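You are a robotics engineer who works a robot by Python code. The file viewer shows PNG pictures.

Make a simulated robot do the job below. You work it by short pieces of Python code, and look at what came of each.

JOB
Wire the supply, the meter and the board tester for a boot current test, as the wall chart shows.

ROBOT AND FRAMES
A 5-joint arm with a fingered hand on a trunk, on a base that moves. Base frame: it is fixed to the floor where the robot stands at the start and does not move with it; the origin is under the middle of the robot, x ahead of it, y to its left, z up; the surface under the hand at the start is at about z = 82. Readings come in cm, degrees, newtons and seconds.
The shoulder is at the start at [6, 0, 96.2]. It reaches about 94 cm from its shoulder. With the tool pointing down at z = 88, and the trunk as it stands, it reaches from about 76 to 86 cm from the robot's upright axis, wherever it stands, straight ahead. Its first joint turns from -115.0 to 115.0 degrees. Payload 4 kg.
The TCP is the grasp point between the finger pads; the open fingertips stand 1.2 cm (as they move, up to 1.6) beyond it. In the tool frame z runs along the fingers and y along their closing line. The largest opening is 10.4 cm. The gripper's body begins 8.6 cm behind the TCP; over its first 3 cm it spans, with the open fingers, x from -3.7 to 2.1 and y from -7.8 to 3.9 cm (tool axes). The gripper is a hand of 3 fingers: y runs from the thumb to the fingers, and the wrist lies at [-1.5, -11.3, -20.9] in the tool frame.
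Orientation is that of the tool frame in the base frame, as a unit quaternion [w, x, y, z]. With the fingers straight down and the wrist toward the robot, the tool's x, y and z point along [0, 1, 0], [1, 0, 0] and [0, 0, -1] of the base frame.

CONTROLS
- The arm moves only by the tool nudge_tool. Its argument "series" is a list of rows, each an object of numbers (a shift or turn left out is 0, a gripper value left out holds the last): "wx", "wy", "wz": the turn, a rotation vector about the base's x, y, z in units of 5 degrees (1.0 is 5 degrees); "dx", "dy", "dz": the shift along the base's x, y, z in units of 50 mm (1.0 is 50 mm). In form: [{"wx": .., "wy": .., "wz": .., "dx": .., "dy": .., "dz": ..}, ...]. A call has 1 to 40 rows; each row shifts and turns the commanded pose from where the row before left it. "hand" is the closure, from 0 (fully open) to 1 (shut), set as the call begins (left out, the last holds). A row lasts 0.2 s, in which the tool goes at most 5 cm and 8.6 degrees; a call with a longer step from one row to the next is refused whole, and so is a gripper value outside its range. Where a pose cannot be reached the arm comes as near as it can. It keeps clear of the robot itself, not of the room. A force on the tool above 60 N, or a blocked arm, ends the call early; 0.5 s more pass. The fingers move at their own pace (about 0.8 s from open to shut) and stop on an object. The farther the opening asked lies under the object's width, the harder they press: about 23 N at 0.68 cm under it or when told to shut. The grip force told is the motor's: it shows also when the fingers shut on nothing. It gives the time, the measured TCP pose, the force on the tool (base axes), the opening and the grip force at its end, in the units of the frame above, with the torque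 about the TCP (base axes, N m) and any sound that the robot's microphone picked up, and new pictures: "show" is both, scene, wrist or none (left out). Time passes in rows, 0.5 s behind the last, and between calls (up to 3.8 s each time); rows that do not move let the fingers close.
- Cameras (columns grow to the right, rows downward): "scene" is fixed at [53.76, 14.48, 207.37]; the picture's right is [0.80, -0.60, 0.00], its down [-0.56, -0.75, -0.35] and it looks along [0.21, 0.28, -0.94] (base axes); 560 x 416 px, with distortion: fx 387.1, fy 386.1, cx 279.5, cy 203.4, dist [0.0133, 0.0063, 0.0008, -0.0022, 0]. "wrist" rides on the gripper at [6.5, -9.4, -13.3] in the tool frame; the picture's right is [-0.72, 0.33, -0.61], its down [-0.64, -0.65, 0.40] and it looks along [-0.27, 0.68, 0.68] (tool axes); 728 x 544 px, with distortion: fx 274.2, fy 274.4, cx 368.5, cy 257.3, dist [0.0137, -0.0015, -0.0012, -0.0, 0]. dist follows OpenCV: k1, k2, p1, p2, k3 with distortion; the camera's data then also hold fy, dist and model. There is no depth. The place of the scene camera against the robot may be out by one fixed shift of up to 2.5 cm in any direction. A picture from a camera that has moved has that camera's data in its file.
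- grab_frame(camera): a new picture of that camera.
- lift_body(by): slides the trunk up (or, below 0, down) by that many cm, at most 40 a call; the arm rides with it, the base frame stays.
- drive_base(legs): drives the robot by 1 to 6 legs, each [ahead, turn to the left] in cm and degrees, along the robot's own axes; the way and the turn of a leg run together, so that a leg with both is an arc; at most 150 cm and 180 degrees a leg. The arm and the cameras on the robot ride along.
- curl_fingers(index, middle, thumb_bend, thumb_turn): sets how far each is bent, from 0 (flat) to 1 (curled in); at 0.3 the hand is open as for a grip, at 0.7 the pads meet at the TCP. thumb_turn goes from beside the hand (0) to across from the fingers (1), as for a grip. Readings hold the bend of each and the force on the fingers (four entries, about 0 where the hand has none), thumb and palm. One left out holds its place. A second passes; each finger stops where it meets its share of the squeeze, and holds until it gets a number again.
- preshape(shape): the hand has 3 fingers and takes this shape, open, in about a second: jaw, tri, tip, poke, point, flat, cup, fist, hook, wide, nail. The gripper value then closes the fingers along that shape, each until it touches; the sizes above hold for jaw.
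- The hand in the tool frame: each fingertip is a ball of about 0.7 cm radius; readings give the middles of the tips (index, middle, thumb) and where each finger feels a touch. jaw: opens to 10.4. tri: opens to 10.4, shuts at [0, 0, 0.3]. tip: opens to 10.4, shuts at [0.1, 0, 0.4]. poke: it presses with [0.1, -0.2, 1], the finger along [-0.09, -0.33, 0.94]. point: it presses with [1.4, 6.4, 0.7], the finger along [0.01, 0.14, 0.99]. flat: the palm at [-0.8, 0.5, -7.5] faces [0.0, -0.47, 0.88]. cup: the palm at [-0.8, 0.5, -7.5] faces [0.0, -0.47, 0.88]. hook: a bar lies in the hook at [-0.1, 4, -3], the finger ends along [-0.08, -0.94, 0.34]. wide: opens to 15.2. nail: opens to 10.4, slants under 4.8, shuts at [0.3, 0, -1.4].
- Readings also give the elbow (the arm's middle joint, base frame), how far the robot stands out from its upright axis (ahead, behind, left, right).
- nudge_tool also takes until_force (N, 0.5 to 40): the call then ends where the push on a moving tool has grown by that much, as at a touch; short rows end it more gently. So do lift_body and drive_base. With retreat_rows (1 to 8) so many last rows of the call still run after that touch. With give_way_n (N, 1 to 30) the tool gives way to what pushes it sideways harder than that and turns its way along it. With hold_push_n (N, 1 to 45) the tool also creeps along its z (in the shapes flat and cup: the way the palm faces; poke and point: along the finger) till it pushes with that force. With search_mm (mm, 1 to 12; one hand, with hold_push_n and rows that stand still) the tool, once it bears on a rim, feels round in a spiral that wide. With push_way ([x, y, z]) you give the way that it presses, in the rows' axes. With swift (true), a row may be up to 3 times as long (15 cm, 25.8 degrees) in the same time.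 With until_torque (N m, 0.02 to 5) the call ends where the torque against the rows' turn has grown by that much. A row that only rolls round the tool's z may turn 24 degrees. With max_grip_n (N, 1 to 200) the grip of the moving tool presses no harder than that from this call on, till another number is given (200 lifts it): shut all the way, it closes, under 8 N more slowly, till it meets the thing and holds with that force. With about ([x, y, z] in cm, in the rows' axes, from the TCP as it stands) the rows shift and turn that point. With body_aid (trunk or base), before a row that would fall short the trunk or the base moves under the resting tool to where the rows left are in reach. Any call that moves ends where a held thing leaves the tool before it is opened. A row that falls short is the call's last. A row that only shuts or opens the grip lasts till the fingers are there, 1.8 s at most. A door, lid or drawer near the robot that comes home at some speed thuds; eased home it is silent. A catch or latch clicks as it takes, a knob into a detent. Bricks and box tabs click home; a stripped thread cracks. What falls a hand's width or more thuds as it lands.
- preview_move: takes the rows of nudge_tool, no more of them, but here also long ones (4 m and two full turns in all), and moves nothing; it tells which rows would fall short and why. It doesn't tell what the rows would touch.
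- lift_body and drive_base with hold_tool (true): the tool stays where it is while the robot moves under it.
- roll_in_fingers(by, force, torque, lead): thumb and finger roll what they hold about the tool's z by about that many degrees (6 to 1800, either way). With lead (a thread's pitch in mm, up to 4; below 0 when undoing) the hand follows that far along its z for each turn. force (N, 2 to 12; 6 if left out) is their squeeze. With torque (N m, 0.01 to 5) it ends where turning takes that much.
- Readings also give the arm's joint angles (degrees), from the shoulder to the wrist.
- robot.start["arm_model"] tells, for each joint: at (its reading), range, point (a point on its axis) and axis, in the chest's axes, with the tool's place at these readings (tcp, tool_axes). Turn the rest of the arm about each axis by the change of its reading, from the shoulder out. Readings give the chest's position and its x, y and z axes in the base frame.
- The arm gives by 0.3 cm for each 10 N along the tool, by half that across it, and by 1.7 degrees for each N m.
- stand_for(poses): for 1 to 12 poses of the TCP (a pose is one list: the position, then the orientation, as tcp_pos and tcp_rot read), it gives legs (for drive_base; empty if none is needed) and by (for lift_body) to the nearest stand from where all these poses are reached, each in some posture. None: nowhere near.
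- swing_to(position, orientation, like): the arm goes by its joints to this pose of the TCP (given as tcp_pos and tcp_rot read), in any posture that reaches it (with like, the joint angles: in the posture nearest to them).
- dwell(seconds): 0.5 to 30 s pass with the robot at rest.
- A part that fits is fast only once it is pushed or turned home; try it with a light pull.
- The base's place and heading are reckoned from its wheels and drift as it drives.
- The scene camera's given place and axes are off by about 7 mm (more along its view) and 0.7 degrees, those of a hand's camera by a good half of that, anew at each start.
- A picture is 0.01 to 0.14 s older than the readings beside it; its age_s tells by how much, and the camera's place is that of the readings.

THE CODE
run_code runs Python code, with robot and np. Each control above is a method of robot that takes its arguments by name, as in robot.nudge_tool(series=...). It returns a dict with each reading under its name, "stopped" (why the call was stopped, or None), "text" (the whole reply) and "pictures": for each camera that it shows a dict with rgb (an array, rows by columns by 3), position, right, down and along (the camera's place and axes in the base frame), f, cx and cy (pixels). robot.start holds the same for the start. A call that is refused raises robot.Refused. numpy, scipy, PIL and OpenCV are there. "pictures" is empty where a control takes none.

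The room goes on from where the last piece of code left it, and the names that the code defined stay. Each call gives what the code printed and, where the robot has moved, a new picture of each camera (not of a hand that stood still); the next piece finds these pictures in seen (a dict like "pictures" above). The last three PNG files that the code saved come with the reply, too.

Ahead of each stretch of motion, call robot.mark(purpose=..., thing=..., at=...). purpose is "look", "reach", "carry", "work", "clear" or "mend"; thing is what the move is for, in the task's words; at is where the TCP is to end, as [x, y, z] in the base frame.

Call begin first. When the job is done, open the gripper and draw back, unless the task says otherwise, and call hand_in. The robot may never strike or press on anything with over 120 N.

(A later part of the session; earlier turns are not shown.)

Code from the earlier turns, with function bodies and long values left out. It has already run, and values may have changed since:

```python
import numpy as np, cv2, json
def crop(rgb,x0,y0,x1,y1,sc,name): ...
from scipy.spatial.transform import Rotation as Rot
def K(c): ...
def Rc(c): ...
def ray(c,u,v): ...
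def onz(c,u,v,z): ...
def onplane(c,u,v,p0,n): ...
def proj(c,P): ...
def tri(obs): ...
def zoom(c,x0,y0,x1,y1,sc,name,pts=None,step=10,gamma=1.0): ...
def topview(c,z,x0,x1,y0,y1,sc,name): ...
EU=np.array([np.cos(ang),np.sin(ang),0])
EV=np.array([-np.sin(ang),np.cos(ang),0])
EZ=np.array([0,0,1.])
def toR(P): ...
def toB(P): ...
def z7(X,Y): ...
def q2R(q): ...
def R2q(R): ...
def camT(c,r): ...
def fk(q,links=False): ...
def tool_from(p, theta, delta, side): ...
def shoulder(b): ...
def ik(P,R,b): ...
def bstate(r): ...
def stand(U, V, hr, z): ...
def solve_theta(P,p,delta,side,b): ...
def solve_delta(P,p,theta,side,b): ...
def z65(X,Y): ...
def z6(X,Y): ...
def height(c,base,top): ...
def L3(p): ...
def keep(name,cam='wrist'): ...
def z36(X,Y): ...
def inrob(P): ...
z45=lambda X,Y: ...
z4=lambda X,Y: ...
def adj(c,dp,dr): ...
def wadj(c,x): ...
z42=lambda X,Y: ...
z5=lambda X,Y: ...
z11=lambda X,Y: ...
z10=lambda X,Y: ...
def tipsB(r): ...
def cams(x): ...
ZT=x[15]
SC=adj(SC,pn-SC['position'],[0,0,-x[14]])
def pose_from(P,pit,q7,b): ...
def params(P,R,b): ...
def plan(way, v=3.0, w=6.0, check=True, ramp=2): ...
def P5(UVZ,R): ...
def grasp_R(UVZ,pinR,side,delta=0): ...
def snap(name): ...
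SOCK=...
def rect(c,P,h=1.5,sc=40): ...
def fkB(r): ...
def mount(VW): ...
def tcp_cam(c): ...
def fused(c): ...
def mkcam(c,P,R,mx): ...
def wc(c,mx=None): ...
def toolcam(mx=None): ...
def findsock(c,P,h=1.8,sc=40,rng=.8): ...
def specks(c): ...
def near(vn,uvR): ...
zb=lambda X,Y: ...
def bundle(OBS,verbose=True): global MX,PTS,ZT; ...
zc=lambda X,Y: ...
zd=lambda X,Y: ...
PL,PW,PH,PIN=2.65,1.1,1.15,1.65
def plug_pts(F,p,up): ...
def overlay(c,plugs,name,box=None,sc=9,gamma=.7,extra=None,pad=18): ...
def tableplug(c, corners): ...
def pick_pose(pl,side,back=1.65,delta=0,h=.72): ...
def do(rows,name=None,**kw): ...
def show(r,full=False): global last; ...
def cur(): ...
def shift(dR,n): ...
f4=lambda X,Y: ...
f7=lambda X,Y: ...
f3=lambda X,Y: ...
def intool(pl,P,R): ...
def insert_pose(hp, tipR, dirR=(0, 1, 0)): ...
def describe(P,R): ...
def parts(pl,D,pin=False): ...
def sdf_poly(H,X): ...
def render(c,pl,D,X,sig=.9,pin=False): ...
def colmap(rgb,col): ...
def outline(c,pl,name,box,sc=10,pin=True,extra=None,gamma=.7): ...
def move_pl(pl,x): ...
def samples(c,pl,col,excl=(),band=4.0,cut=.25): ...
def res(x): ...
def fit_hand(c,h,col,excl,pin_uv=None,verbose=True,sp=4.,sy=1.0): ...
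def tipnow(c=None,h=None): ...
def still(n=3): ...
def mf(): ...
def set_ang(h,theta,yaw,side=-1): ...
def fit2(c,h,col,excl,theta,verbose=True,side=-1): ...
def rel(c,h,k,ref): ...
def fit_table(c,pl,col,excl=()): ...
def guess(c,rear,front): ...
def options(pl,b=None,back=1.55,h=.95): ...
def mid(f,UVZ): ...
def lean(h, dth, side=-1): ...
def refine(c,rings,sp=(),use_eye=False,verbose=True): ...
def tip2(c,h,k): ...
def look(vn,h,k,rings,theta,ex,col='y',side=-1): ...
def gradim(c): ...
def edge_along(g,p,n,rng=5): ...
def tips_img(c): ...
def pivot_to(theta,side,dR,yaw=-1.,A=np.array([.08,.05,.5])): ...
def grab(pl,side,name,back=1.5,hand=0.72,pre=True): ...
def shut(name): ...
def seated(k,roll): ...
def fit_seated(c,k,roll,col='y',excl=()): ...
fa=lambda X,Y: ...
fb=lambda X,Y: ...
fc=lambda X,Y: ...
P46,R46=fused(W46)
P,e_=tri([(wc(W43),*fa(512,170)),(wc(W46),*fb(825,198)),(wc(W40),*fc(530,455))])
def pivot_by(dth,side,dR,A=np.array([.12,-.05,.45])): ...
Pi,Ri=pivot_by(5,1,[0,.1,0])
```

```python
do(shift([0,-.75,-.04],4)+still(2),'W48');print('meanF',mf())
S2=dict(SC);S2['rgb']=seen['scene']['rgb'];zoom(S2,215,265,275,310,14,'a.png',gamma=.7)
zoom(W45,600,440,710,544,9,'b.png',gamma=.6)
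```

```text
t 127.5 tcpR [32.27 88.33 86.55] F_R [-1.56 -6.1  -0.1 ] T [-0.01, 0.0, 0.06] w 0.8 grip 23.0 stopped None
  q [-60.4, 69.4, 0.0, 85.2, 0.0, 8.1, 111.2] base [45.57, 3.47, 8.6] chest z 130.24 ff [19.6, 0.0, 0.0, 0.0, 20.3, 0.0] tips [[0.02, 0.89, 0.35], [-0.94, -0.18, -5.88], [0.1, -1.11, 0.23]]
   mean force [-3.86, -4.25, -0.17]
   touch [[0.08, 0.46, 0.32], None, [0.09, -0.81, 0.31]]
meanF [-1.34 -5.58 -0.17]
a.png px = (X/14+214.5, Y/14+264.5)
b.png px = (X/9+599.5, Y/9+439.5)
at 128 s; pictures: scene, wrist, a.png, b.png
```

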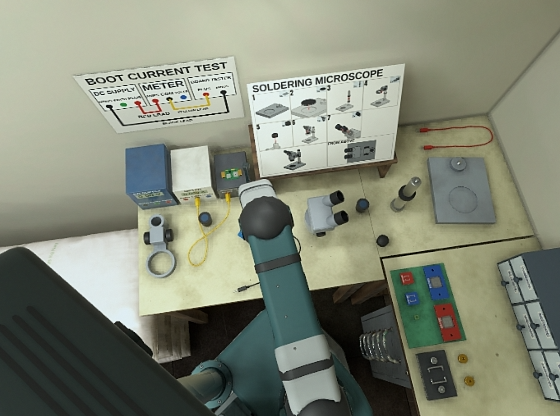

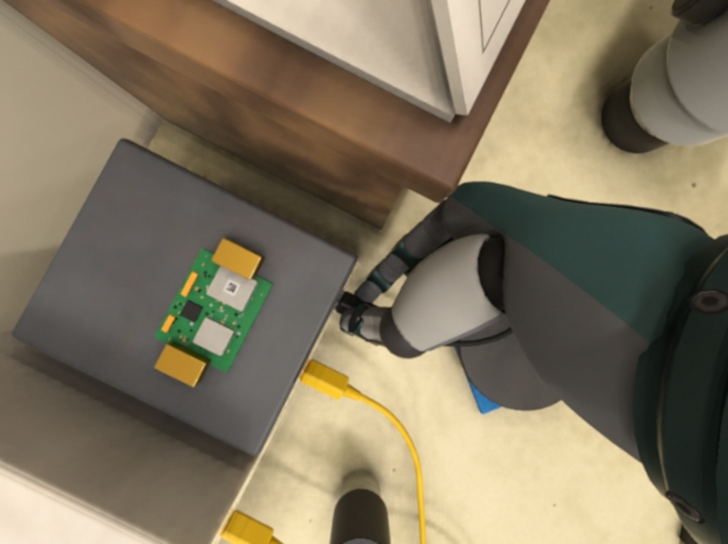

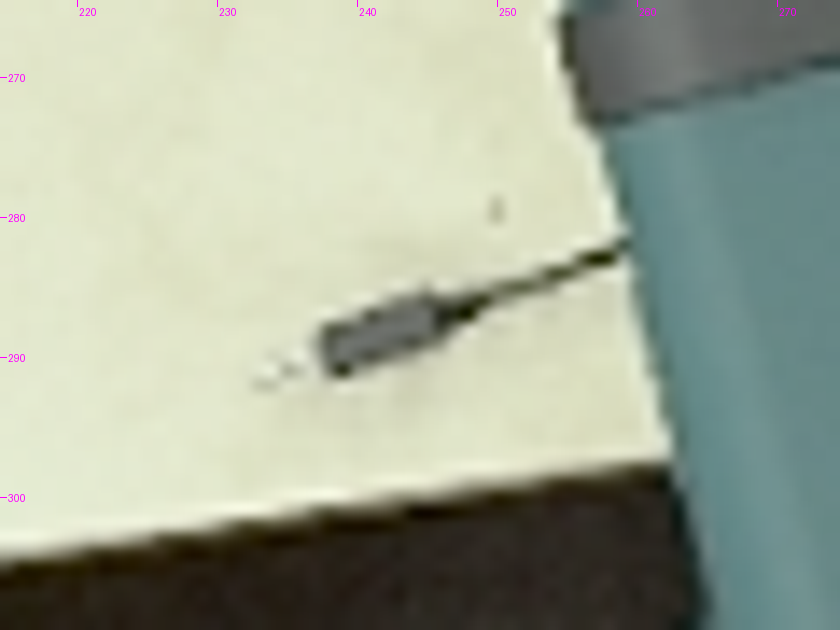

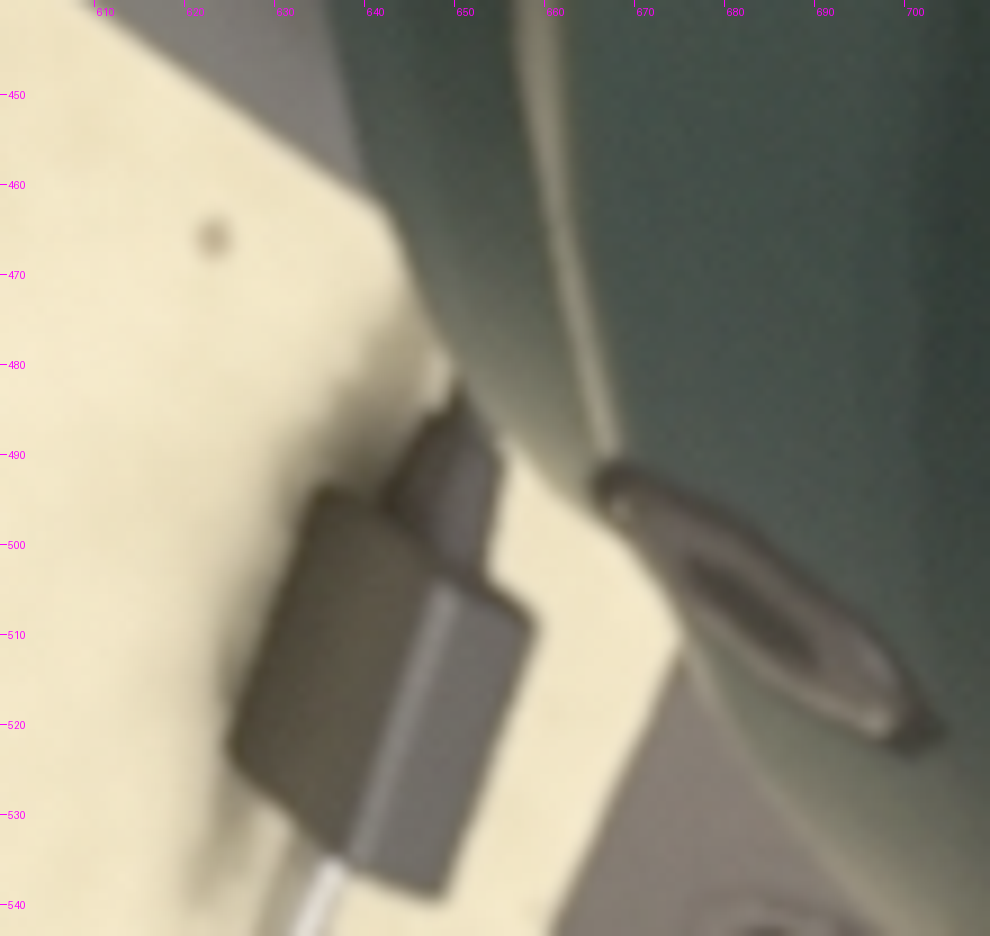

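```python
do(shift([.06,-.5,0],3)+still(2),'W49');print('meanF',mf())
fb9=lambda X,Y:(X/9+599.5,Y/9+439.5)
kB=tableplug(wc(W45),[fb9(445,575),fb9(542,620),fb9(352,868),fb9(442,905)]);print(toR(kB[0]),toR(kB[1]))
print(toR(onz(SC,237.9,289.6,ZT+.8)),toR(onz(SC,245.6,287,ZT+.8)),toR(onz(SC,259,281.8,ZT+.2)))
options(kB)
for (U,V,hd) in[(38.3,24.7,120),(30,20,37),(25,14.7,37),(20,22,90),(15,22,90)]:
    print(U,V,hd);options(kB,stand(U,V,hd,130.15))
for a in(190,200,210,220,225,230):
    p=toB([np.cos(np.radians(a)),np.sin(np.radians(a)),0]);print(a);options((toB([28,62,82.6]),p,EZ))
```

```text
t 128.6 tcpR [32.2  88.34 86.46] F_R [-3.36  1.35 -0.5 ] T [0.05, -0.02, 0.06] w 0.79 grip 22.6 stopped None
  q [-60.4, 69.2, 0.0, 86.0, 0.0, 7.3, 111.2] base [45.57, 3.47, 8.6] chest z 130.29 ff [19.1, 0.1, 0.1, 0.0, 20.6, 0.0] tips [[0.02, 0.89, 0.35], [-0.94, -0.18, -5.88], [0.17, -1.25, 0.18]]
   mean force [-1.94, 2.95, -0.7]
   touch [[0.14, 0.48, 0.29], None, [0.25, -0.71, 0.31]]
meanF [-3.12  1.66 -0.7 ]
[27.01 58.37 82.56] [-0.99 -0.12  0.  ]
[26.97 58.01 82.78] [29.46 58.46 82.78] [33.83 59.57 82.18]
  side 1 theta 10.9 [-73.85  73.     0.   133.32   0.   -64.67  17.72] D 34.4 wrist [ 35.34  47.97 103.2 ]
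  side -1 theta -19.2 [ -83.39   75.39    0.     88.53    0.     57.13 -149.89] D 54.9 wrist [ 18.89  68.8  102.2 ]
38.3 24.7 120
  side 1 theta 2.1 [ 20.11  74.2    0.   137.97   0.   -69.23   3.53] D 31.9 wrist [ 32.22  47.58 103.79]
  side -1 theta -8.1 [  12.29   70.16    0.    102.63    0.     44.96 -166.65] D 49.2 wrist [ 22.73  69.28 103.44]
30 20 37
  side 1 theta 0.4 [-60.62  69.83   0.   130.87   0.   -57.7    0.68] D 35.7 wrist [ 31.6   47.5  103.85]
  side -1 theta -4.7 [ -66.32   72.75    0.     90.89    0.     53.61 -172.17] D 54.0 wrist [ 23.94  69.43 103.67]
25 14.7 37
  side 1 theta -5.1 [-53.38  68.08   0.   124.27   0.   -49.64  -8.4 ] D 39.1 wrist [ 29.6   47.25 103.91]
  side -1 theta 2.7 [-56.53  75.81   0.    80.38   0.    60.89 175.55] D 57.8 wrist [ 26.62  69.76 103.91]
20 22 90
  side 1 theta -17.8 [ 15.03  73.87   0.   135.77   0.   -70.15 -28.12] D 33.1 wrist [ 25.02  46.68 103.32]
  side -1 theta 19.1 [ 16.44  71.88   0.    96.34   0.    52.8  150.03] D 51.9 wrist [ 32.54  70.5  103.2 ]
15 22 90
  side 1 theta -25.0 [ 22.25  74.91   0.   134.02   0.   -72.58 -37.82] D 34.0 wrist [ 22.52  46.37 102.53]
  side -1 theta 29.6 [ 26.17  76.11   0.    86.78   0.    63.13 136.65] D 55.6 wrist [ 36.1   70.94 101.88]
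190
  side 1 theta 6.3 [-70.94  70.3    0.   129.41   0.   -57.16  10.34] D 36.4 wrist [ 35.23  51.75 103.57]
  side -1 theta -12.2 [ -78.36   75.28    0.     85.38    0.     58.01 -160.25] D 56.1 wrist [ 21.75  72.43 103.07]
200
  side 1 theta -0.6 [-71.95  69.42   0.   128.85   0.   -55.28  -0.94] D 36.7 wrist [ 34.57  52.31 103.88]
  side -1 theta -3.3 [ -77.08   73.73    0.     87.88    0.     55.51 -174.52] D 55.2 wrist [ 23.02  72.27 103.74]
210
  side 1 theta -7.3 [-73.09  69.32   0.   128.54   0.   -55.47 -12.06] D 36.9 wrist [ 34.01  52.36 103.88]
  side -1 theta 5.3 [-75.72  73.52   0.    87.88   0.    55.92 171.24] D 55.2 wrist [ 24.03  72.82 103.91]
220
  side 1 theta -14.5 [-74.34  70.     0.   128.52   0.   -57.87 -23.23] D 36.9 wrist [ 33.6   51.88 103.57]
  side -1 theta 14.5 [-74.33  74.74   0.    85.24   0.    59.37 156.76] D 56.1 wrist [ 24.78  74.12 103.57]
225
  side 1 theta -18.4 [-74.99  70.71   0.   128.6    0.   -60.03 -28.91] D 36.9 wrist [ 33.47  51.42 103.27]
  side -1 theta 19.6 [-73.65  76.05   0.    82.67   0.    62.5  149.32] D 57.1 wrist [ 25.04  75.09 103.15]
230
  side 1 theta -22.6 [-75.66  71.76   0.   128.69   0.   -62.95 -34.69] D 36.8 wrist [ 33.42  50.79 102.83]
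  side -1 theta 25.5 [-72.97  78.07   0.    78.89   0.    66.9  141.62] D 58.3 wrist [ 25.21  76.34 102.48]
at 129 s; pictures: scene, wrist
```

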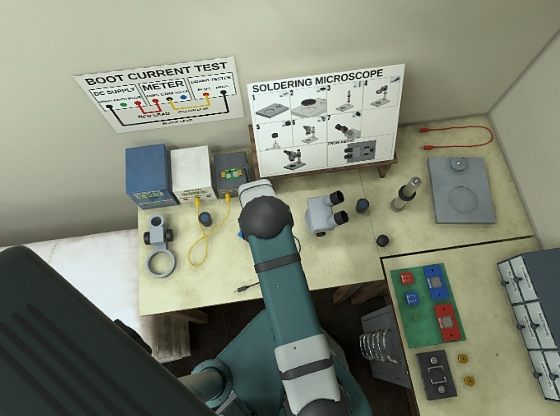

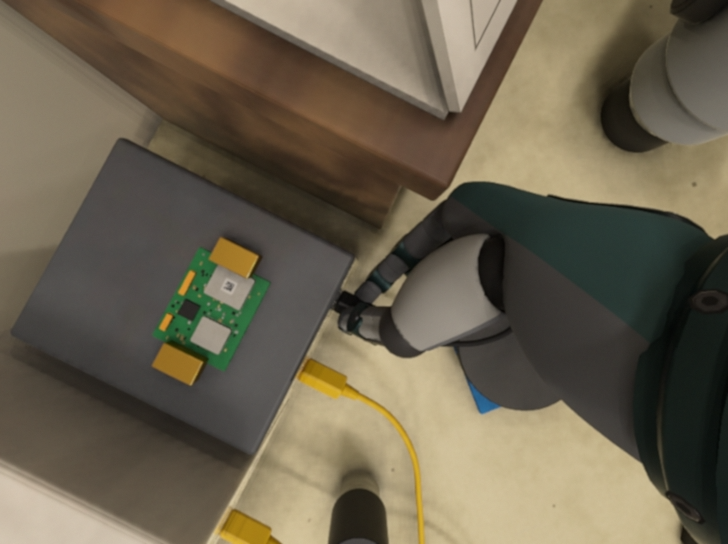

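```python
P0,R0_,b=cur();p0=params(P0,R0_,b)
w1=p0.copy();w1[:3]+=-2.0*R0_[:,2]+toB([0,-.8,0]);w2=p0.copy();w2[:3]=toB([33,81,91.5])
w3=np.array([*toB([30.5,72,92.5]),180,120])
rows=plan([w1,w2,w3],v=2.5,w=6);print(robot.preview_move(series=rows)['text'])
robot.mark(purpose='clear',thing='black plug in board tester MINUS',at=L3(w3[:3]))
do(still(2)+rows,'W50',hand=0.72)
S2=dict(SC);S2['rgb']=robot.grab_frame(camera='scene')['pictures']['scene']['rgb'];zoom(S2,215,265,275,310,14,'a.png',gamma=.7)
```

```text
rows 10 qmin [-65.71  50.62   0.    87.73   0.    -1.07 111.17  44.45] qmax [-59.19  68.15   0.   113.21   0.    16.75 119.99  55.22]
every row is in reach
fingertips at the last pose, as now bent (base frame): [[61.8, 48.0, 91.8], [63.1, 45.2, 97.4], [60.7, 49.2, 93.1]]
t 132.2 tcpR [30.54 71.72 92.51] F_R [ 0.1 -0.4  0. ] T [0.01, -0.02, 0.01] w 3.11 grip 0.1 stopped None
  q [-66.0, 50.4, 0.0, 113.0, 0.0, 16.8, 120.6] base [45.57, 3.47, 8.6] chest z 130.18 ff [0.0, 0.0, 0.0, 0.2, 0.0, 0.0] tips [[0.0, 2.24, 0.41], [-0.89, -0.42, -4.84], [0.03, -2.35, 0.3]]
a.png px = (X/14+214.5, Y/14+264.5)
at 132 s; pictures: scene, wrist, a.png
```

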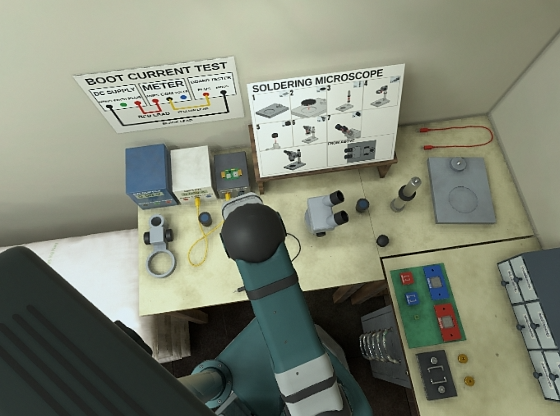

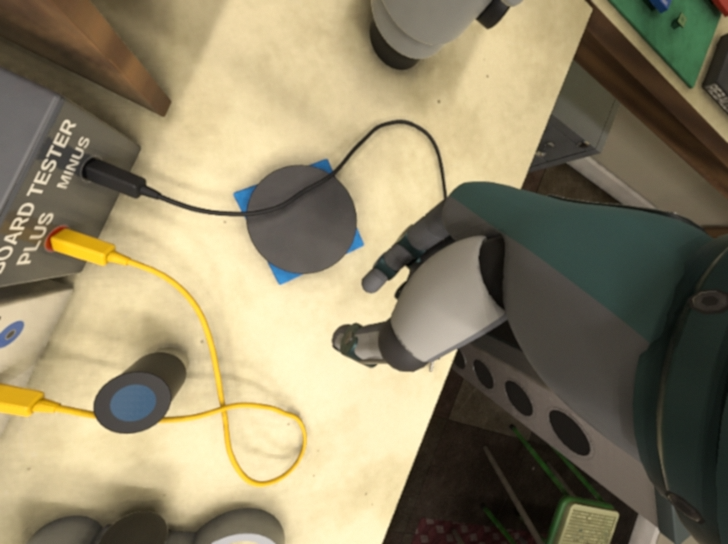

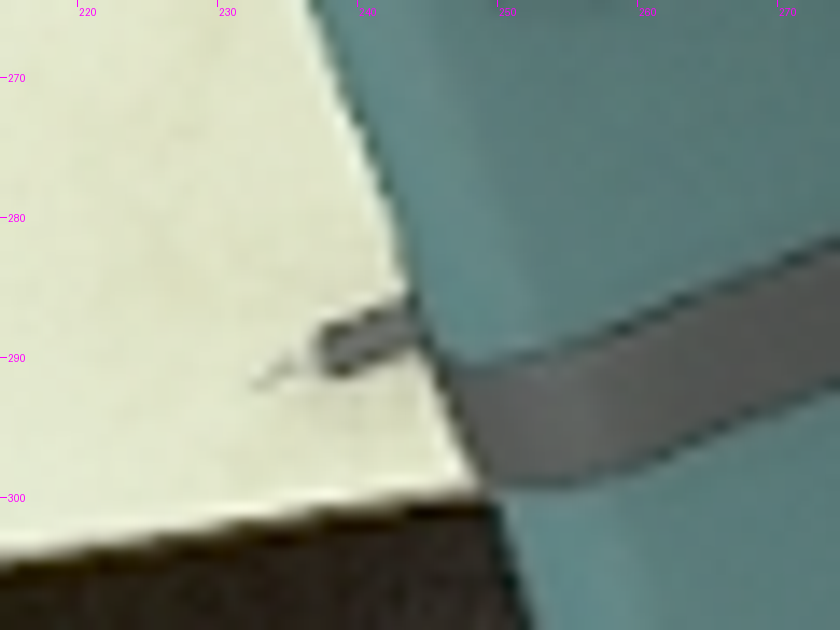

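```python
zoom(W35,330,170,520,370,5,'a.png',step=10,gamma=.55)
T=toolcam()
for nm,u,v,x in [('iDIP',373,282,.2),('iPIP',396,262,.35),('iMCP',452,222,.9),('tIP',364,321,0),('tMCP',407,325,0),('tbase',490,275,0)]:
    P=onplane(T,u,v,[x,0,0],[1,0,0]);print(nm,P,'px/cm',274/np.linalg.norm(P-T['position']))
```

```text
a.png px = (X/5+329.5, Y/5+169.5)
iDIP [ 0.2   1.71 -0.35] px/cm 15.194623804759267
iPIP [ 0.35  2.27 -2.5 ] px/cm 16.17950245631436
iMCP [ 0.9   1.89 -7.16] px/cm 19.582819159333962
tIP [ 0.   -1.47 -0.91] px/cm 17.27166175886335
tMCP [ 0.   -2.86 -4.77] px/cm 22.1820390560035
tbase [ 0.   -1.78 -8.66] px/cm 25.023375713739775
at 132 s; pictures: a.png
```

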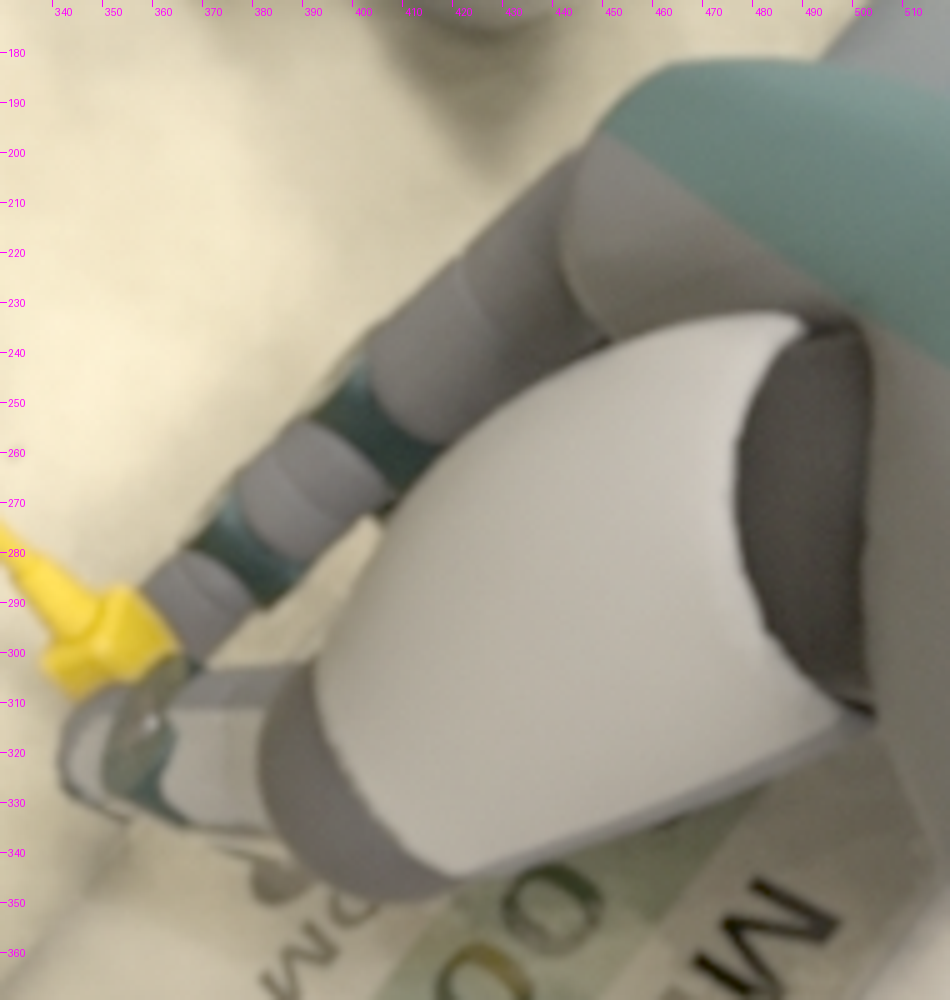

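```python
print([onplane(T,u,v,[-1.05,0,0],[1,0,0]) for u,v in[(412,260),(401,296)]])
def hand_spheres(op=0):
    ch=[[(.1,1.05+op,.4,.65),(.2,1.8+op*.85,-.8,.72),(.35,2.7+op*.55,-3.1,.82),(.9,2.8,-7.2,1.15)],
        [(.05,-1.0-op,.3,.8),(0,-1.5-op*.85,-.9,.9),(0,-2.86-op*.4,-4.8,1.15),(0,-1.8,-8.7,1.7)],
        [(-.85,-.3,-5.8,.65),(-1,-.2,-3.9,.75),(-1.05,1.5,-2.9,.85),(-1.5,2.8,-7.2,1.15)]]
    S=[]
    for j,c in enumerate(ch):
        c=np.array(c)
        for a,b_ in zip(c[:-1],c[1:]): S+=[(*(a+(b_-a)*t),j) for t in np.linspace(0,1,7)]
    return np.array(S)
def d_cyl(X,c,r,top): 
    a=np.hypot(X[:,0]-c[0],X[:,1]-c[1])-r;h=X[:,2]-top;return np.where((a>0)&(h>0),np.hypot(a,h),np.maximum(a,h))
def d_box(X,lo,hi):
    q=np.maximum(np.array(lo)-X,X-np.array(hi));return np.linalg.norm(np.maximum(q,0),axis=1)+np.minimum(q.max(1),0)
def d_plug(X,k):
    c=SOCK[k];v=np.clip(X[:,1],87.3,90);a=np.sqrt((X[:,0]-c[0])**2+(X[:,1]-v)**2+(X[:,2]-c[2])**2)-.75
    v=np.clip(X[:,1],86.2,90);return np.minimum(a,np.sqrt((X[:,0]-c[0])**2+(X[:,1]-v)**2+(X[:,2]-c[2])**2)-.35)
def clear(P,R,plugs=(),op=0):
    S=hand_spheres(op);X=toR(P+S[:,:3]@R.T);o={'collar':d_cyl(X,(3.2,83.1),2.55,87.6),'eye':d_cyl(X,(18.84,81.87),2,87.9),'table':X[:,2]-82,'panel':90.05-X[:,1]}
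    for k in plugs:o[k]=d_plug(X,k)
    return {k:(round(float((d-S[:,3]).min()),2),'itm'[int(S[(d-S[:,3]).argmin(),4])]) for k,d in o.items() if (d-S[:,3]).min()<1.5}
def vplug(theta,side,back):
    t=np.radians(theta);p=np.array([side*np.cos(t),0,np.sin(t)]);u=np.array([side*np.sin(t),0,-np.cos(t)])
    return (np.array([.08,.03,.35])-.25*u+back*p,p,u)
def test(k,side,theta,back,b,plugs=()):
    global cur
    c0=cur;cur=lambda:(None,None,b)
    try:
        h=vplug(theta,side,back);P,R=insert_pose(h,SOCK[k]+[0,-.3,0]);P2,R2=insert_pose(h,SOCK[k]+[0,1.62,0]);kk=ik(P2,R2,b)
        print(k,side,theta,back,'dip %.0f D %.0f q6 %.0f'%(np.degrees(np.arcsin(-R[2,1])),kk['D'],kk['q'][5]),'tip px',proj(T,h[0]+(PIN-.1)*h[1])[0].round(),'pre',clear(P,R,plugs),'home+open',clear(P2,R2,plugs,op=.6))
    finally: cur=c0
bn=cur()[2];bR=stand(43,34,60,125)
for th in(5,15): test('sM',1,th,1.2,bn)
for th,bk in((15,1.6),(25,1.6),(35,1.6),(35,2.1),(45,1.6)): test('sM',-1,th,bk,bn)
for th in(10,20): test('sP',1,th,1.4,bR,['mC'])
for th in(15,25,35): test('mA',-1,th,1.6,bR,['sP','mC'])
for th in(15,25,35): test('mA',-1,th,1.6,bn,['sP','mC'])
```

```text
[array([-1.05,  4.13, -1.99]), array([-1.05,  0.78, -2.08])]
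sM 1 5 1.2 dip 40 D 72 q6 63 tip px [322. 282.] pre {'collar': (-0.65, 'm')} home+open {'collar': (0.85, 'm'), 'panel': (-0.09, 'i')}
sM 1 15 1.2 dip 47 D 69 q6 40 tip px [320. 286.] pre {'collar': (-1.24, 'm')} home+open {'collar': (-0.07, 'm'), 'panel': (0.46, 't')}
sM -1 15 1.6 dip 28 D 74 q6 53 tip px [381. 336.] pre {'collar': (0.97, 't')} home+open {'panel': (0.52, 'm')}
sM -1 25 1.6 dip 23 D 70 q6 41 tip px [374. 336.] pre {'collar': (0.67, 't')} home+open {'panel': (0.82, 't')}
sM -1 35 1.6 dip 18 D 67 q6 12 tip px [367. 335.] pre {'collar': (0.32, 't')} home+open {'panel': (0.83, 't')}
sM -1 35 2.1 dip 18 D 66 q6 11 tip px [369. 339.] pre {'collar': (0.02, 't')} home+open {'collar': (1.13, 't'), 'panel': (1.33, 't')}
sM -1 45 1.6 dip 13 D 64 q6 -8 tip px [360. 333.] pre {'collar': (-0.14, 't')} home+open {'collar': (0.9, 't'), 'panel': (0.84, 't')}
sP 1 10 1.4 dip 44 D 57 q6 24 tip px [318. 282.] pre {} home+open {'panel': (0.65, 't')}
sP 1 20 1.4 dip 52 D 54 q6 6 tip px [317. 286.] pre {} home+open {'panel': (0.66, 't'), 'mC': (1.4, 'i')}
mA -1 15 1.6 dip 29 D 58 q6 22 tip px [381. 336.] pre {} home+open {'panel': (0.51, 'm'), 'sP': (0.63, 'i'), 'mC': (1.19, 't')}
mA -1 25 1.6 dip 24 D 54 q6 4 tip px [374. 336.] pre {} home+open {'panel': (0.8, 't'), 'sP': (0.95, 'i'), 'mC': (1.08, 't')}
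mA -1 35 1.6 dip 19 D 51 q6 -13 tip px [367. 335.] pre {} home+open {'panel': (0.81, 't'), 'sP': (1.23, 'i'), 'mC': (0.98, 't')}
mA -1 15 1.6 dip 31 D 68 q6 39 tip px [381. 336.] pre {'sP': (1.34, 'i')} home+open {'panel': (0.51, 'm'), 'sP': (0.46, 'i'), 'mC': (1.25, 't')}
mA -1 25 1.6 dip 28 D 64 q6 19 tip px [374. 336.] pre {} home+open {'panel': (0.8, 't'), 'sP': (0.69, 'i'), 'mC': (1.17, 't')}
mA -1 35 1.6 dip 25 D 61 q6 2 tip px [367. 335.] pre {} home+open {'panel': (0.81, 't'), 'sP': (0.94, 'i'), 'mC': (1.11, 't')}
at 132 s; pictures: none, as the robot has not moved
```

```python
import inspect
from PIL import Image
s=robot.grab_frame(camera='scene'); w=robot.grab_frame(camera='wrist')
print(type(s), list(s.keys()) if isinstance(s,dict) else None)
names=['toR','toB','L3','proj','onz','onplane','tri','zoom','wc','toolcam','fused','cur','show','do','shift','still','mf','plan','params','pose_from','ik','fk','stand','shoulder','tool_from','solve_theta','grasp_R','pick_pose','options','grab','intool','insert_pose','describe','mid','tipnow','tipsB','tableplug','guess','fit_table','fit2','outline','findsock','refine','tip2','look','fit_seated','pivot_to','pivot_by','lean','tips_img','clear','test']
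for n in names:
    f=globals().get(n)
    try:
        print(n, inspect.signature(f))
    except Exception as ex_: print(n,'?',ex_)
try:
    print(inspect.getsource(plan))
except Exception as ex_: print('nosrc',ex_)
```

```text
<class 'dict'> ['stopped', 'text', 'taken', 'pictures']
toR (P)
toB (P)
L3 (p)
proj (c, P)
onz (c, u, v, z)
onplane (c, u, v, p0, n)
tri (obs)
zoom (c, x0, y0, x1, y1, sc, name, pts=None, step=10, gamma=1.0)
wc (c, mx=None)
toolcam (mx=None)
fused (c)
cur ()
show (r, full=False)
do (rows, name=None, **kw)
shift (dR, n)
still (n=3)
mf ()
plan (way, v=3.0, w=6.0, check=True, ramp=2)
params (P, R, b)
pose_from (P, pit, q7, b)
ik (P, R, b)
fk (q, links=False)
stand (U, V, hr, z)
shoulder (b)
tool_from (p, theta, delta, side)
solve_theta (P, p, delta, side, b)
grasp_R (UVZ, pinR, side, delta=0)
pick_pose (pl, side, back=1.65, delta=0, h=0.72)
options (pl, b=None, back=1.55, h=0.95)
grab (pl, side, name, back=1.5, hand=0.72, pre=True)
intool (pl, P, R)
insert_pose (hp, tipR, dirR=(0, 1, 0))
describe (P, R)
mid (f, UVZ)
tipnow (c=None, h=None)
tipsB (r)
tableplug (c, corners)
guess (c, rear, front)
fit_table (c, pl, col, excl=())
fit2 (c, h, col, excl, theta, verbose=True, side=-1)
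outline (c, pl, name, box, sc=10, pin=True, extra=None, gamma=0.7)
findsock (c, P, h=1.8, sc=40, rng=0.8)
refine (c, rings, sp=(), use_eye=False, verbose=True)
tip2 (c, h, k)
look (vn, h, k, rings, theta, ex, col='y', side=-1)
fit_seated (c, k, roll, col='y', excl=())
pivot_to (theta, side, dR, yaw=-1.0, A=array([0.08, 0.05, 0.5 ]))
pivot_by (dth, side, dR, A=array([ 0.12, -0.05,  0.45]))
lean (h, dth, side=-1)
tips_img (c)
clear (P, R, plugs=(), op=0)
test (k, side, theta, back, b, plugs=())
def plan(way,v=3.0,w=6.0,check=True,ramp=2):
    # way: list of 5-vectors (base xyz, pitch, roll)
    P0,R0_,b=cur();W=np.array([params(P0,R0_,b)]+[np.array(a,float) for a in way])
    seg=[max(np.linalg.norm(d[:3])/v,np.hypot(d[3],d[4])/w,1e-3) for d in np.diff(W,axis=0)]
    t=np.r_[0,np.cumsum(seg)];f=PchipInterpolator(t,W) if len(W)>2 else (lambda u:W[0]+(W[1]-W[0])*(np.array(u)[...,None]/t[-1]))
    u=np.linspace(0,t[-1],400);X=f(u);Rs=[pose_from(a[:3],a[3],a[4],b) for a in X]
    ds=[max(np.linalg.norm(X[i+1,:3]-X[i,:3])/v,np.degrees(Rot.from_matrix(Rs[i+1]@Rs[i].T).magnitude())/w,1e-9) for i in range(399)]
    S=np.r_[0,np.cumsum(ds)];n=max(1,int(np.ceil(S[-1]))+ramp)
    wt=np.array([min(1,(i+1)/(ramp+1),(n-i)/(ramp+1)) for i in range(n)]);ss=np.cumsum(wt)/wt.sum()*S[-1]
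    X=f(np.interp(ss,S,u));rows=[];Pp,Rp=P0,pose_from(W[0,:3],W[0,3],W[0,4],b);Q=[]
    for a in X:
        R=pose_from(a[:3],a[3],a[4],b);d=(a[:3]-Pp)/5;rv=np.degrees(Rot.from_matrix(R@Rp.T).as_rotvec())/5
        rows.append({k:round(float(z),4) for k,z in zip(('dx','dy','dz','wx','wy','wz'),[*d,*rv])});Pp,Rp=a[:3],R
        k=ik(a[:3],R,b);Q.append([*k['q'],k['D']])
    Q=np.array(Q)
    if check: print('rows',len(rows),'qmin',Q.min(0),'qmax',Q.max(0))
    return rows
at 132 s; pictures: none, as the robot has not moved
```

```python
Image.fromarray(s['pictures']['scene']['rgb']).resize((1120,832),Image.LANCZOS).save('s.png')
Image.fromarray(w['pictures']['wrist']['rgb']).save('w.png')
```

```text
at 132 s; pictures: s.png, w.png
```

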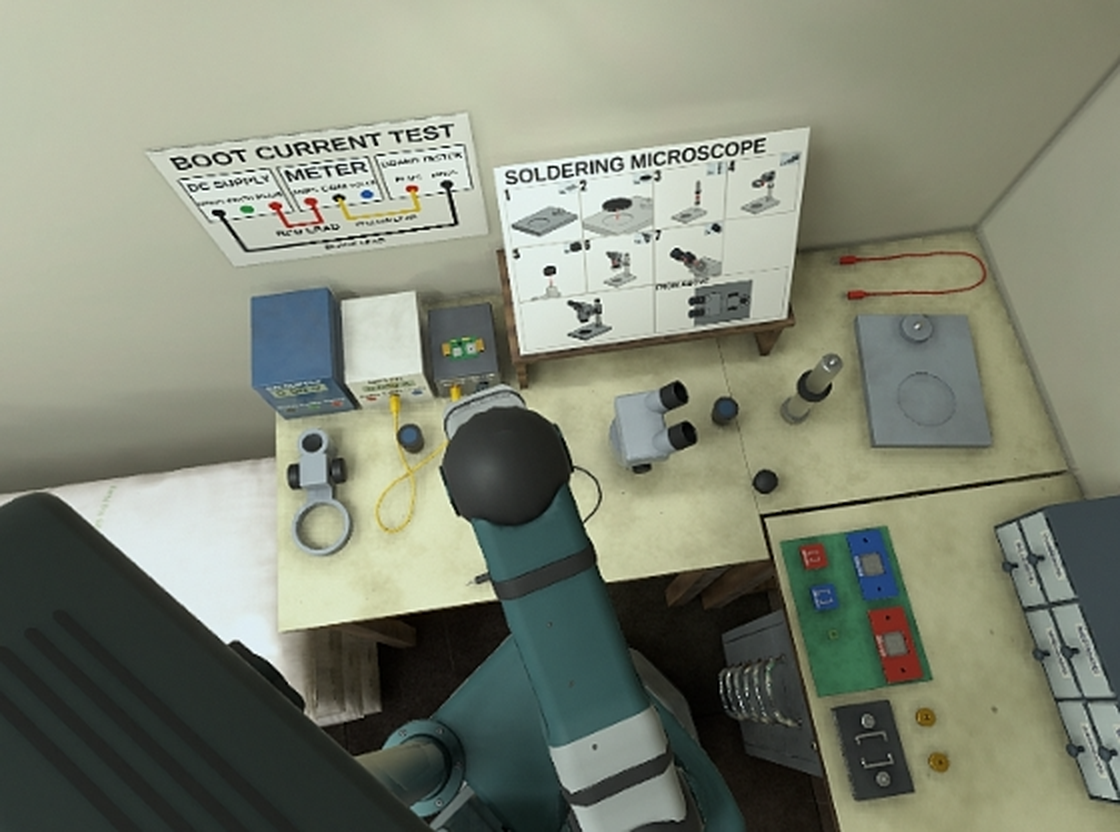

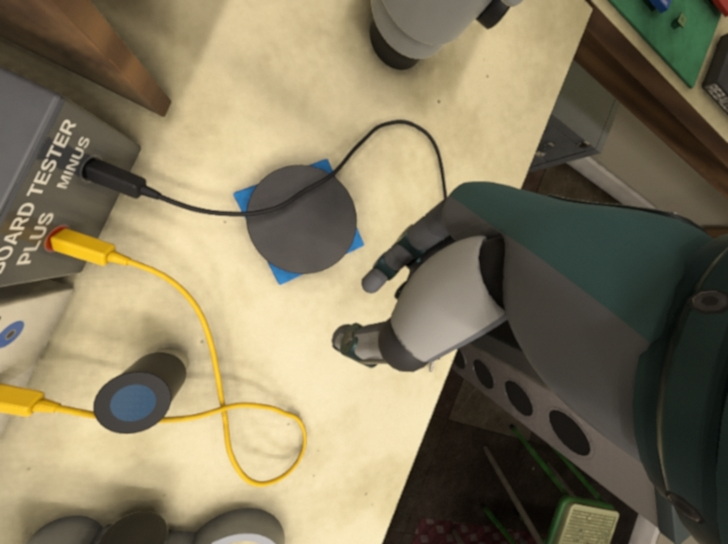

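```python
print([ (j['range']) for j in robot.start['arm_model']['joints']] if 'joints' in robot.start['arm_model'] else robot.start['arm_model'])
T=toolcam()
def legpose(b,ahead,turn):
    h=np.radians(b[2]);t=np.radians(turn)
    if abs(t)<1e-6: dx,dy=ahead,0
    else: dx,dy=ahead*np.sin(t)/t,ahead*(1-np.cos(t))/t
    return (b[0]+dx*np.cos(h)-dy*np.sin(h),b[1]+dx*np.sin(h)+dy*np.cos(h),b[2]+turn,b[3])
b0=cur()[2];print(b0)
for ahead,turn,z in [(-22,0,122),(-22,20,122),(-26,0,120),(-20,-20,122),(-26,-30,122),(-30,-40,122)]:
    b=legpose(b0,ahead,turn);b=(*b[:3],z)
    print(ahead,turn,z,'room',toR([b[0],b[1],0])[:2],b[2]+28.7,'sh',toR(shoulder(b)))
    options(kB,b)
    for th in(15,22): 
        try: test('sM',-1,th,1.6,b)
        except Exception as ex_: print('   x',ex_)
```

```text
{'at': [-69.2, 22.94, 0.0, 88.88, 0.0, 31.18, 0.37], 'range': [[-112.0, 112.0], [-18.0, 155.0], [0.0, 0.0], [2.0, 147.0], [0.0, 0.0], [-115.0, 115.0], [-172.0, 172.0]], 'point': [[6.0, -0.02, -9.99], [6.0, -0.02, 0.01], [7.41, 3.69, 9.38], [11.92, 15.56, 29.81], [16.15, 26.7, 29.06], [24.1, 47.63, 20.1], [25.6, 51.57, 14.51]], 'axis': [[0.0, 0.0002, -1.0], [-0.9348, 0.3551, 0.0001], [0.0, 0.0, 0.0], [-0.9348, 0.3551, 0.0001], [0.0, 0.0, 0.0], [-0.9348, 0.3551, 0.0001], [0.2137, 0.5627, -0.7985]], 'slides': [False, False, False, False, False, False, False], 'tcp': [26.7, 58.8, -0.82], 'tool_axes': [[-0.933, 0.3598, 0.0039], [0.3598, 0.933, 0.0002], [-0.0036, 0.0016, -1.0]]}
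(45.3, 3.04, 8.6, 130.18)
-22 0 122 room [20.77 11.09] 37.3 sh [ 25.55  14.72 122.  ]
  side 1 theta -9.0 [-48.05  53.14   0.   127.94   0.   -39.01 -14.75] D 37.2 wrist [ 28.18  47.08 103.84]
  side -1 theta 7.7 [-49.7   67.56   0.    79.23   0.    70.89 167.35] D 58.2 wrist [ 28.44  69.99 103.88]
sM -1 15 1.6 dip 33 D 76 q6 62 tip px [381. 336.] pre {'collar': (1.07, 't')} home+open {'panel': (0.52, 'm')}
sM -1 22 1.6 dip 32 D 74 q6 55 tip px [377. 336.] pre {'collar': (0.95, 't')} home+open {'panel': (0.81, 't')}
-22 20 122 room [23.43  8.33] 57.3 sh [ 26.67  13.38 122.  ]
  side 1 theta -7.9 [-29.46  53.34   0.   125.67   0.   -36.73 -12.96] D 38.4 wrist [ 28.58  47.13 103.87]
  side -1 theta 6.4 [-31.39  68.98   0.    75.71   0.    72.77 169.48] D 59.4 wrist [ 27.96  69.93 103.9 ]
sM -1 15 1.6 dip 33 D 78 q6 62 tip px [381. 336.] pre {'collar': (1.07, 't')} home+open {'panel': (0.52, 'm')}
sM -1 22 1.6 dip 31 D 75 q6 56 tip px [377. 336.] pre {'collar': (0.94, 't')} home+open {'panel': (0.81, 't')}
-26 0 120 room [17.59  8.66] 37.3 sh [ 22.37  12.3  120.  ]
  side 1 theta -11.7 [-44.74  50.31   0.   125.21   0.   -34.07 -18.96] D 38.6 wrist [ 27.21  46.96 103.73]
  side -1 theta 11.0 [-45.52  68.66   0.    72.09   0.    77.63 162.04] D 60.5 wrist [ 29.65  70.14 103.76]
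sM -1 15 1.6 dip 34 D 77 q6 64 tip px [381. 336.] pre {'collar': (1.09, 't')} home+open {'panel': (0.52, 'm')}
sM -1 22 1.6 dip 33 D 75 q6 57 tip px [377. 336.] pre {'collar': (0.97, 't')} home+open {'panel': (0.81, 't')}
-20 -20 122 room [20.59 15.29] 17.299999999999997 sh [ 26.32  17.08 122.  ]
  side 1 theta -8.4 [-68.77  52.87   0.   131.88   0.   -42.56 -13.84] D 35.1 wrist [ 28.39  47.1  103.86]
  side -1 theta 6.9 [-70.71  64.91   0.    85.83   0.    66.8  168.62] D 55.9 wrist [ 28.15  69.95 103.89]
sM -1 15 1.6 dip 33 D 74 q6 62 tip px [381. 336.] pre {'collar': (1.07, 't')} home+open {'panel': (0.52, 'm')}
sM -1 22 1.6 dip 31 D 72 q6 55 tip px [377. 336.] pre {'collar': (0.94, 't')} home+open {'panel': (0.81, 't')}
-26 -30 122 room [14.49 14.67] 7.300000000000001 sh [ 20.44  15.43 122.  ]
  side 1 theta -14.0 [-72.    53.51   0.   128.52   0.   -41.22 -22.48] D 36.9 wrist [ 26.38  46.85 103.61]
  side -1 theta 13.9 [-72.14  68.44   0.    77.73   0.    72.99 157.71] D 58.7 wrist [ 30.67  70.27 103.61]
sM -1 15 1.6 dip 34 D 74 q6 62 tip px [381. 336.] pre {'collar': (1.09, 't')} home+open {'panel': (0.52, 'm')}
sM -1 22 1.6 dip 33 D 71 q6 56 tip px [377. 336.] pre {'collar': (0.98, 't')} home+open {'panel': (0.81, 't')}
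-30 -40 122 room [10.21 15.68] -2.6999999999999993 sh [ 16.2  15.4 122. ]
  side 1 theta -18.2 [-77.21  54.17   0.   127.42   0.   -42.26 -28.72] D 37.5 wrist [ 24.87  46.67 103.28]
  side -1 theta 19.2 [-76.15  71.17   0.    72.19   0.    77.7  149.88] D 60.5 wrist [ 32.58  70.5  103.19]
sM -1 15 1.6 dip 34 D 73 q6 62 tip px [381. 336.] pre {'collar': (1.1, 't')} home+open {'panel': (0.52, 'm')}
sM -1 22 1.6 dip 34 D 70 q6 56 tip px [377. 336.] pre {'collar': (1.0, 't')} home+open {'panel': (0.81, 't')}
at 132 s; pictures: none, as the robot has not moved
```

```python
def legs_pose(b,legs,z=None):
    for a,t in legs: b=legpose(b,a,t)
    return (*b[:3],z or b[3])
for legs,z in [([(-26,-60),(0,40)],122),([(-5,-37.3),(-21,0)],122),([(-29,-60),(2,50)],120),([(-14,-50),(-13,20)],120),([(-12,-55),(-16,35)],120)]:
    b=legs_pose(b0,legs,z)
    print(legs,z,'room',toR([b[0],b[1],0])[:2],round(b[2]+28.7,1),'sh',toR(shoulder(b)))
    options(kB,b)
    for th in(16,22): test('sM',-1,th,1.6,b)
sc0=dict(SC);sc0['rgb']=robot.start['pictures']['scene']['rgb'];sc1=dict(SC);sc1['rgb']=s['pictures']['scene']['rgb']
a=np.linspace(0,2*np.pi,60);C=np.array([toB([12+29.5*np.cos(t),22+29.5*np.sin(t),z]) for z in(0,25) for t in a])
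zoom(sc1,0,200,400,416,3,'a.png',pts=proj(sc1,C),step=20,gamma=.6)
zoom(sc0,0,200,400,416,3,'b.png',pts=proj(sc0,C),step=20,gamma=.6)
print(last['text'])
```

```text
[(-26, -60), (0, 40)] 122 room [13.65 21.27] 17.3 sh [ 19.38  23.05 122.  ]
  side 1 theta -17.0 [-58.6   54.56   0.   140.18   0.   -54.93 -26.89] D 30.7 wrist [ 25.32  46.72 103.39]
  side -1 theta 17.8 [-57.71  62.22   0.    94.78   0.    63.49 151.95] D 52.5 wrist [ 32.06  70.44 103.32]
sM -1 16 1.6 dip 33 D 66 q6 41 tip px [381. 336.] pre {'collar': (1.07, 't')} home+open {'panel': (0.58, 'm')}
sM -1 22 1.6 dip 32 D 64 q6 31 tip px [377. 336.] pre {'collar': (0.96, 't')} home+open {'panel': (0.81, 't')}
[(-5, -37.3), (-21, 0)] 122 room [12.62 22.85] 0.0 sh [ 18.62  22.85 122.  ]
  side 1 theta -17.8 [-74.97  54.62   0.   139.7    0.   -54.83 -28.11] D 31.0 wrist [ 25.02  46.69 103.32]
  side -1 theta 18.9 [-73.8   62.83   0.    93.4    0.    64.7  150.34] D 53.0 wrist [ 32.46  70.49 103.22]
sM -1 16 1.6 dip 33 D 66 q6 41 tip px [381. 336.] pre {'collar': (1.07, 't')} home+open {'panel': (0.58, 'm')}
sM -1 22 1.6 dip 33 D 64 q6 31 tip px [377. 336.] pre {'collar': (0.97, 't')} home+open {'panel': (0.81, 't')}
[(-29, -60), (2, 50)] 120 room [12.74 20.98] 27.3 sh [ 18.07  23.73 120.  ]
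  side 1 theta -18.8 [-46.63  50.78   0.   142.99   0.   -54.65 -29.49] D 29.1 wrist [ 24.68  46.64 103.23]
  side -1 theta 20.3 [-45.09  59.68   0.    96.13   0.    65.67 148.47] D 51.9 wrist [ 32.93  70.55 103.09]
sM -1 16 1.6 dip 34 D 65 q6 40 tip px [381. 336.] pre {'collar': (1.07, 't')} home+open {'panel': (0.58, 'm')}
sM -1 22 1.6 dip 33 D 62 q6 30 tip px [377. 336.] pre {'collar': (0.97, 't')} home+open {'panel': (0.81, 't')}
[(-14, -50), (-13, 20)] 120 room [12.11 22.14] 7.3 sh [ 18.06  22.9  120.  ]
  side 1 theta -18.5 [-66.92  50.5    0.   141.76   0.   -53.04 -29.11] D 29.8 wrist [ 24.77  46.65 103.26]
  side -1 theta 19.9 [-65.51  60.25   0.    94.44   0.    66.62 149.03] D 52.6 wrist [ 32.79  70.53 103.13]
sM -1 16 1.6 dip 34 D 65 q6 42 tip px [381. 336.] pre {'collar': (1.07, 't')} home+open {'panel': (0.58, 'm')}
sM -1 22 1.6 dip 33 D 63 q6 32 tip px [377. 336.] pre {'collar': (0.97, 't')} home+open {'panel': (0.81, 't')}
[(-12, -55), (-16, 35)] 120 room [11.15 22.51] 17.3 sh [ 16.88  24.29 120.  ]
  side 1 theta -20.5 [-54.81  51.3    0.   143.45   0.   -56.34 -31.91] D 28.9 wrist [ 24.06  46.57 103.06]
  side -1 theta 22.7 [-52.67  60.25   0.    95.4    0.    66.88 145.22] D 52.2 wrist [ 33.77  70.65 102.83]
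sM -1 16 1.6 dip 34 D 64 q6 38 tip px [381. 336.] pre {'collar': (1.08, 't')} home+open {'panel': (0.58, 'm')}
sM -1 22 1.6 dip 33 D 62 q6 28 tip px [377. 336.] pre {'collar': (0.98, 't')} home+open {'panel': (0.81, 't')}
a.png px = (X/3+-0.5, Y/3+199.5)
b.png px = (X/3+-0.5, Y/3+199.5)
time_s: 132.2
tcp_pos: [61.23, 48.24, 92.51]
tcp_rot: [-0.293, 0.88, 0.355, -0.12]
wrist_force: [-0.1, -0.4, 0.0]
ft_torque: [0.01, -0.02, 0.01]
gripper_width: 3.11
grip_force: 0.1
shape: tip
bend: [0.59, 0.93, 0.58, 1.0]
finger forces: [0.0, 0.0, 0.0, 0.2, 0.0, 0.0]
fingertips: [[0.0, 2.24, 0.41], [-0.89, -0.42, -4.84], [0.03, -2.35, 0.3]]
joint angles: [-66.0, 50.4, 0.0, 113.0, 0.0, 16.8, 120.6]
elbow: [58.95, 31.35, 149.15]
joints allow a turn about the tool's z of: [0.0, 0.0]
trunk travel left (down, up): [-81.5, 17.5]
robot x, y, heading: [45.57, 3.47, 8.6]
stands out: [29.8, 28.6, 47.7, 32.6]
chest position: [45.3, 3.04, 130.18]
chest axes: [[0.989, 0.1476, 0.0001], [-0.1476, 0.989, -0.0002], [-0.0002, 0.0002, 1.0]]
at 132 s; pictures: a.png, b.png
```

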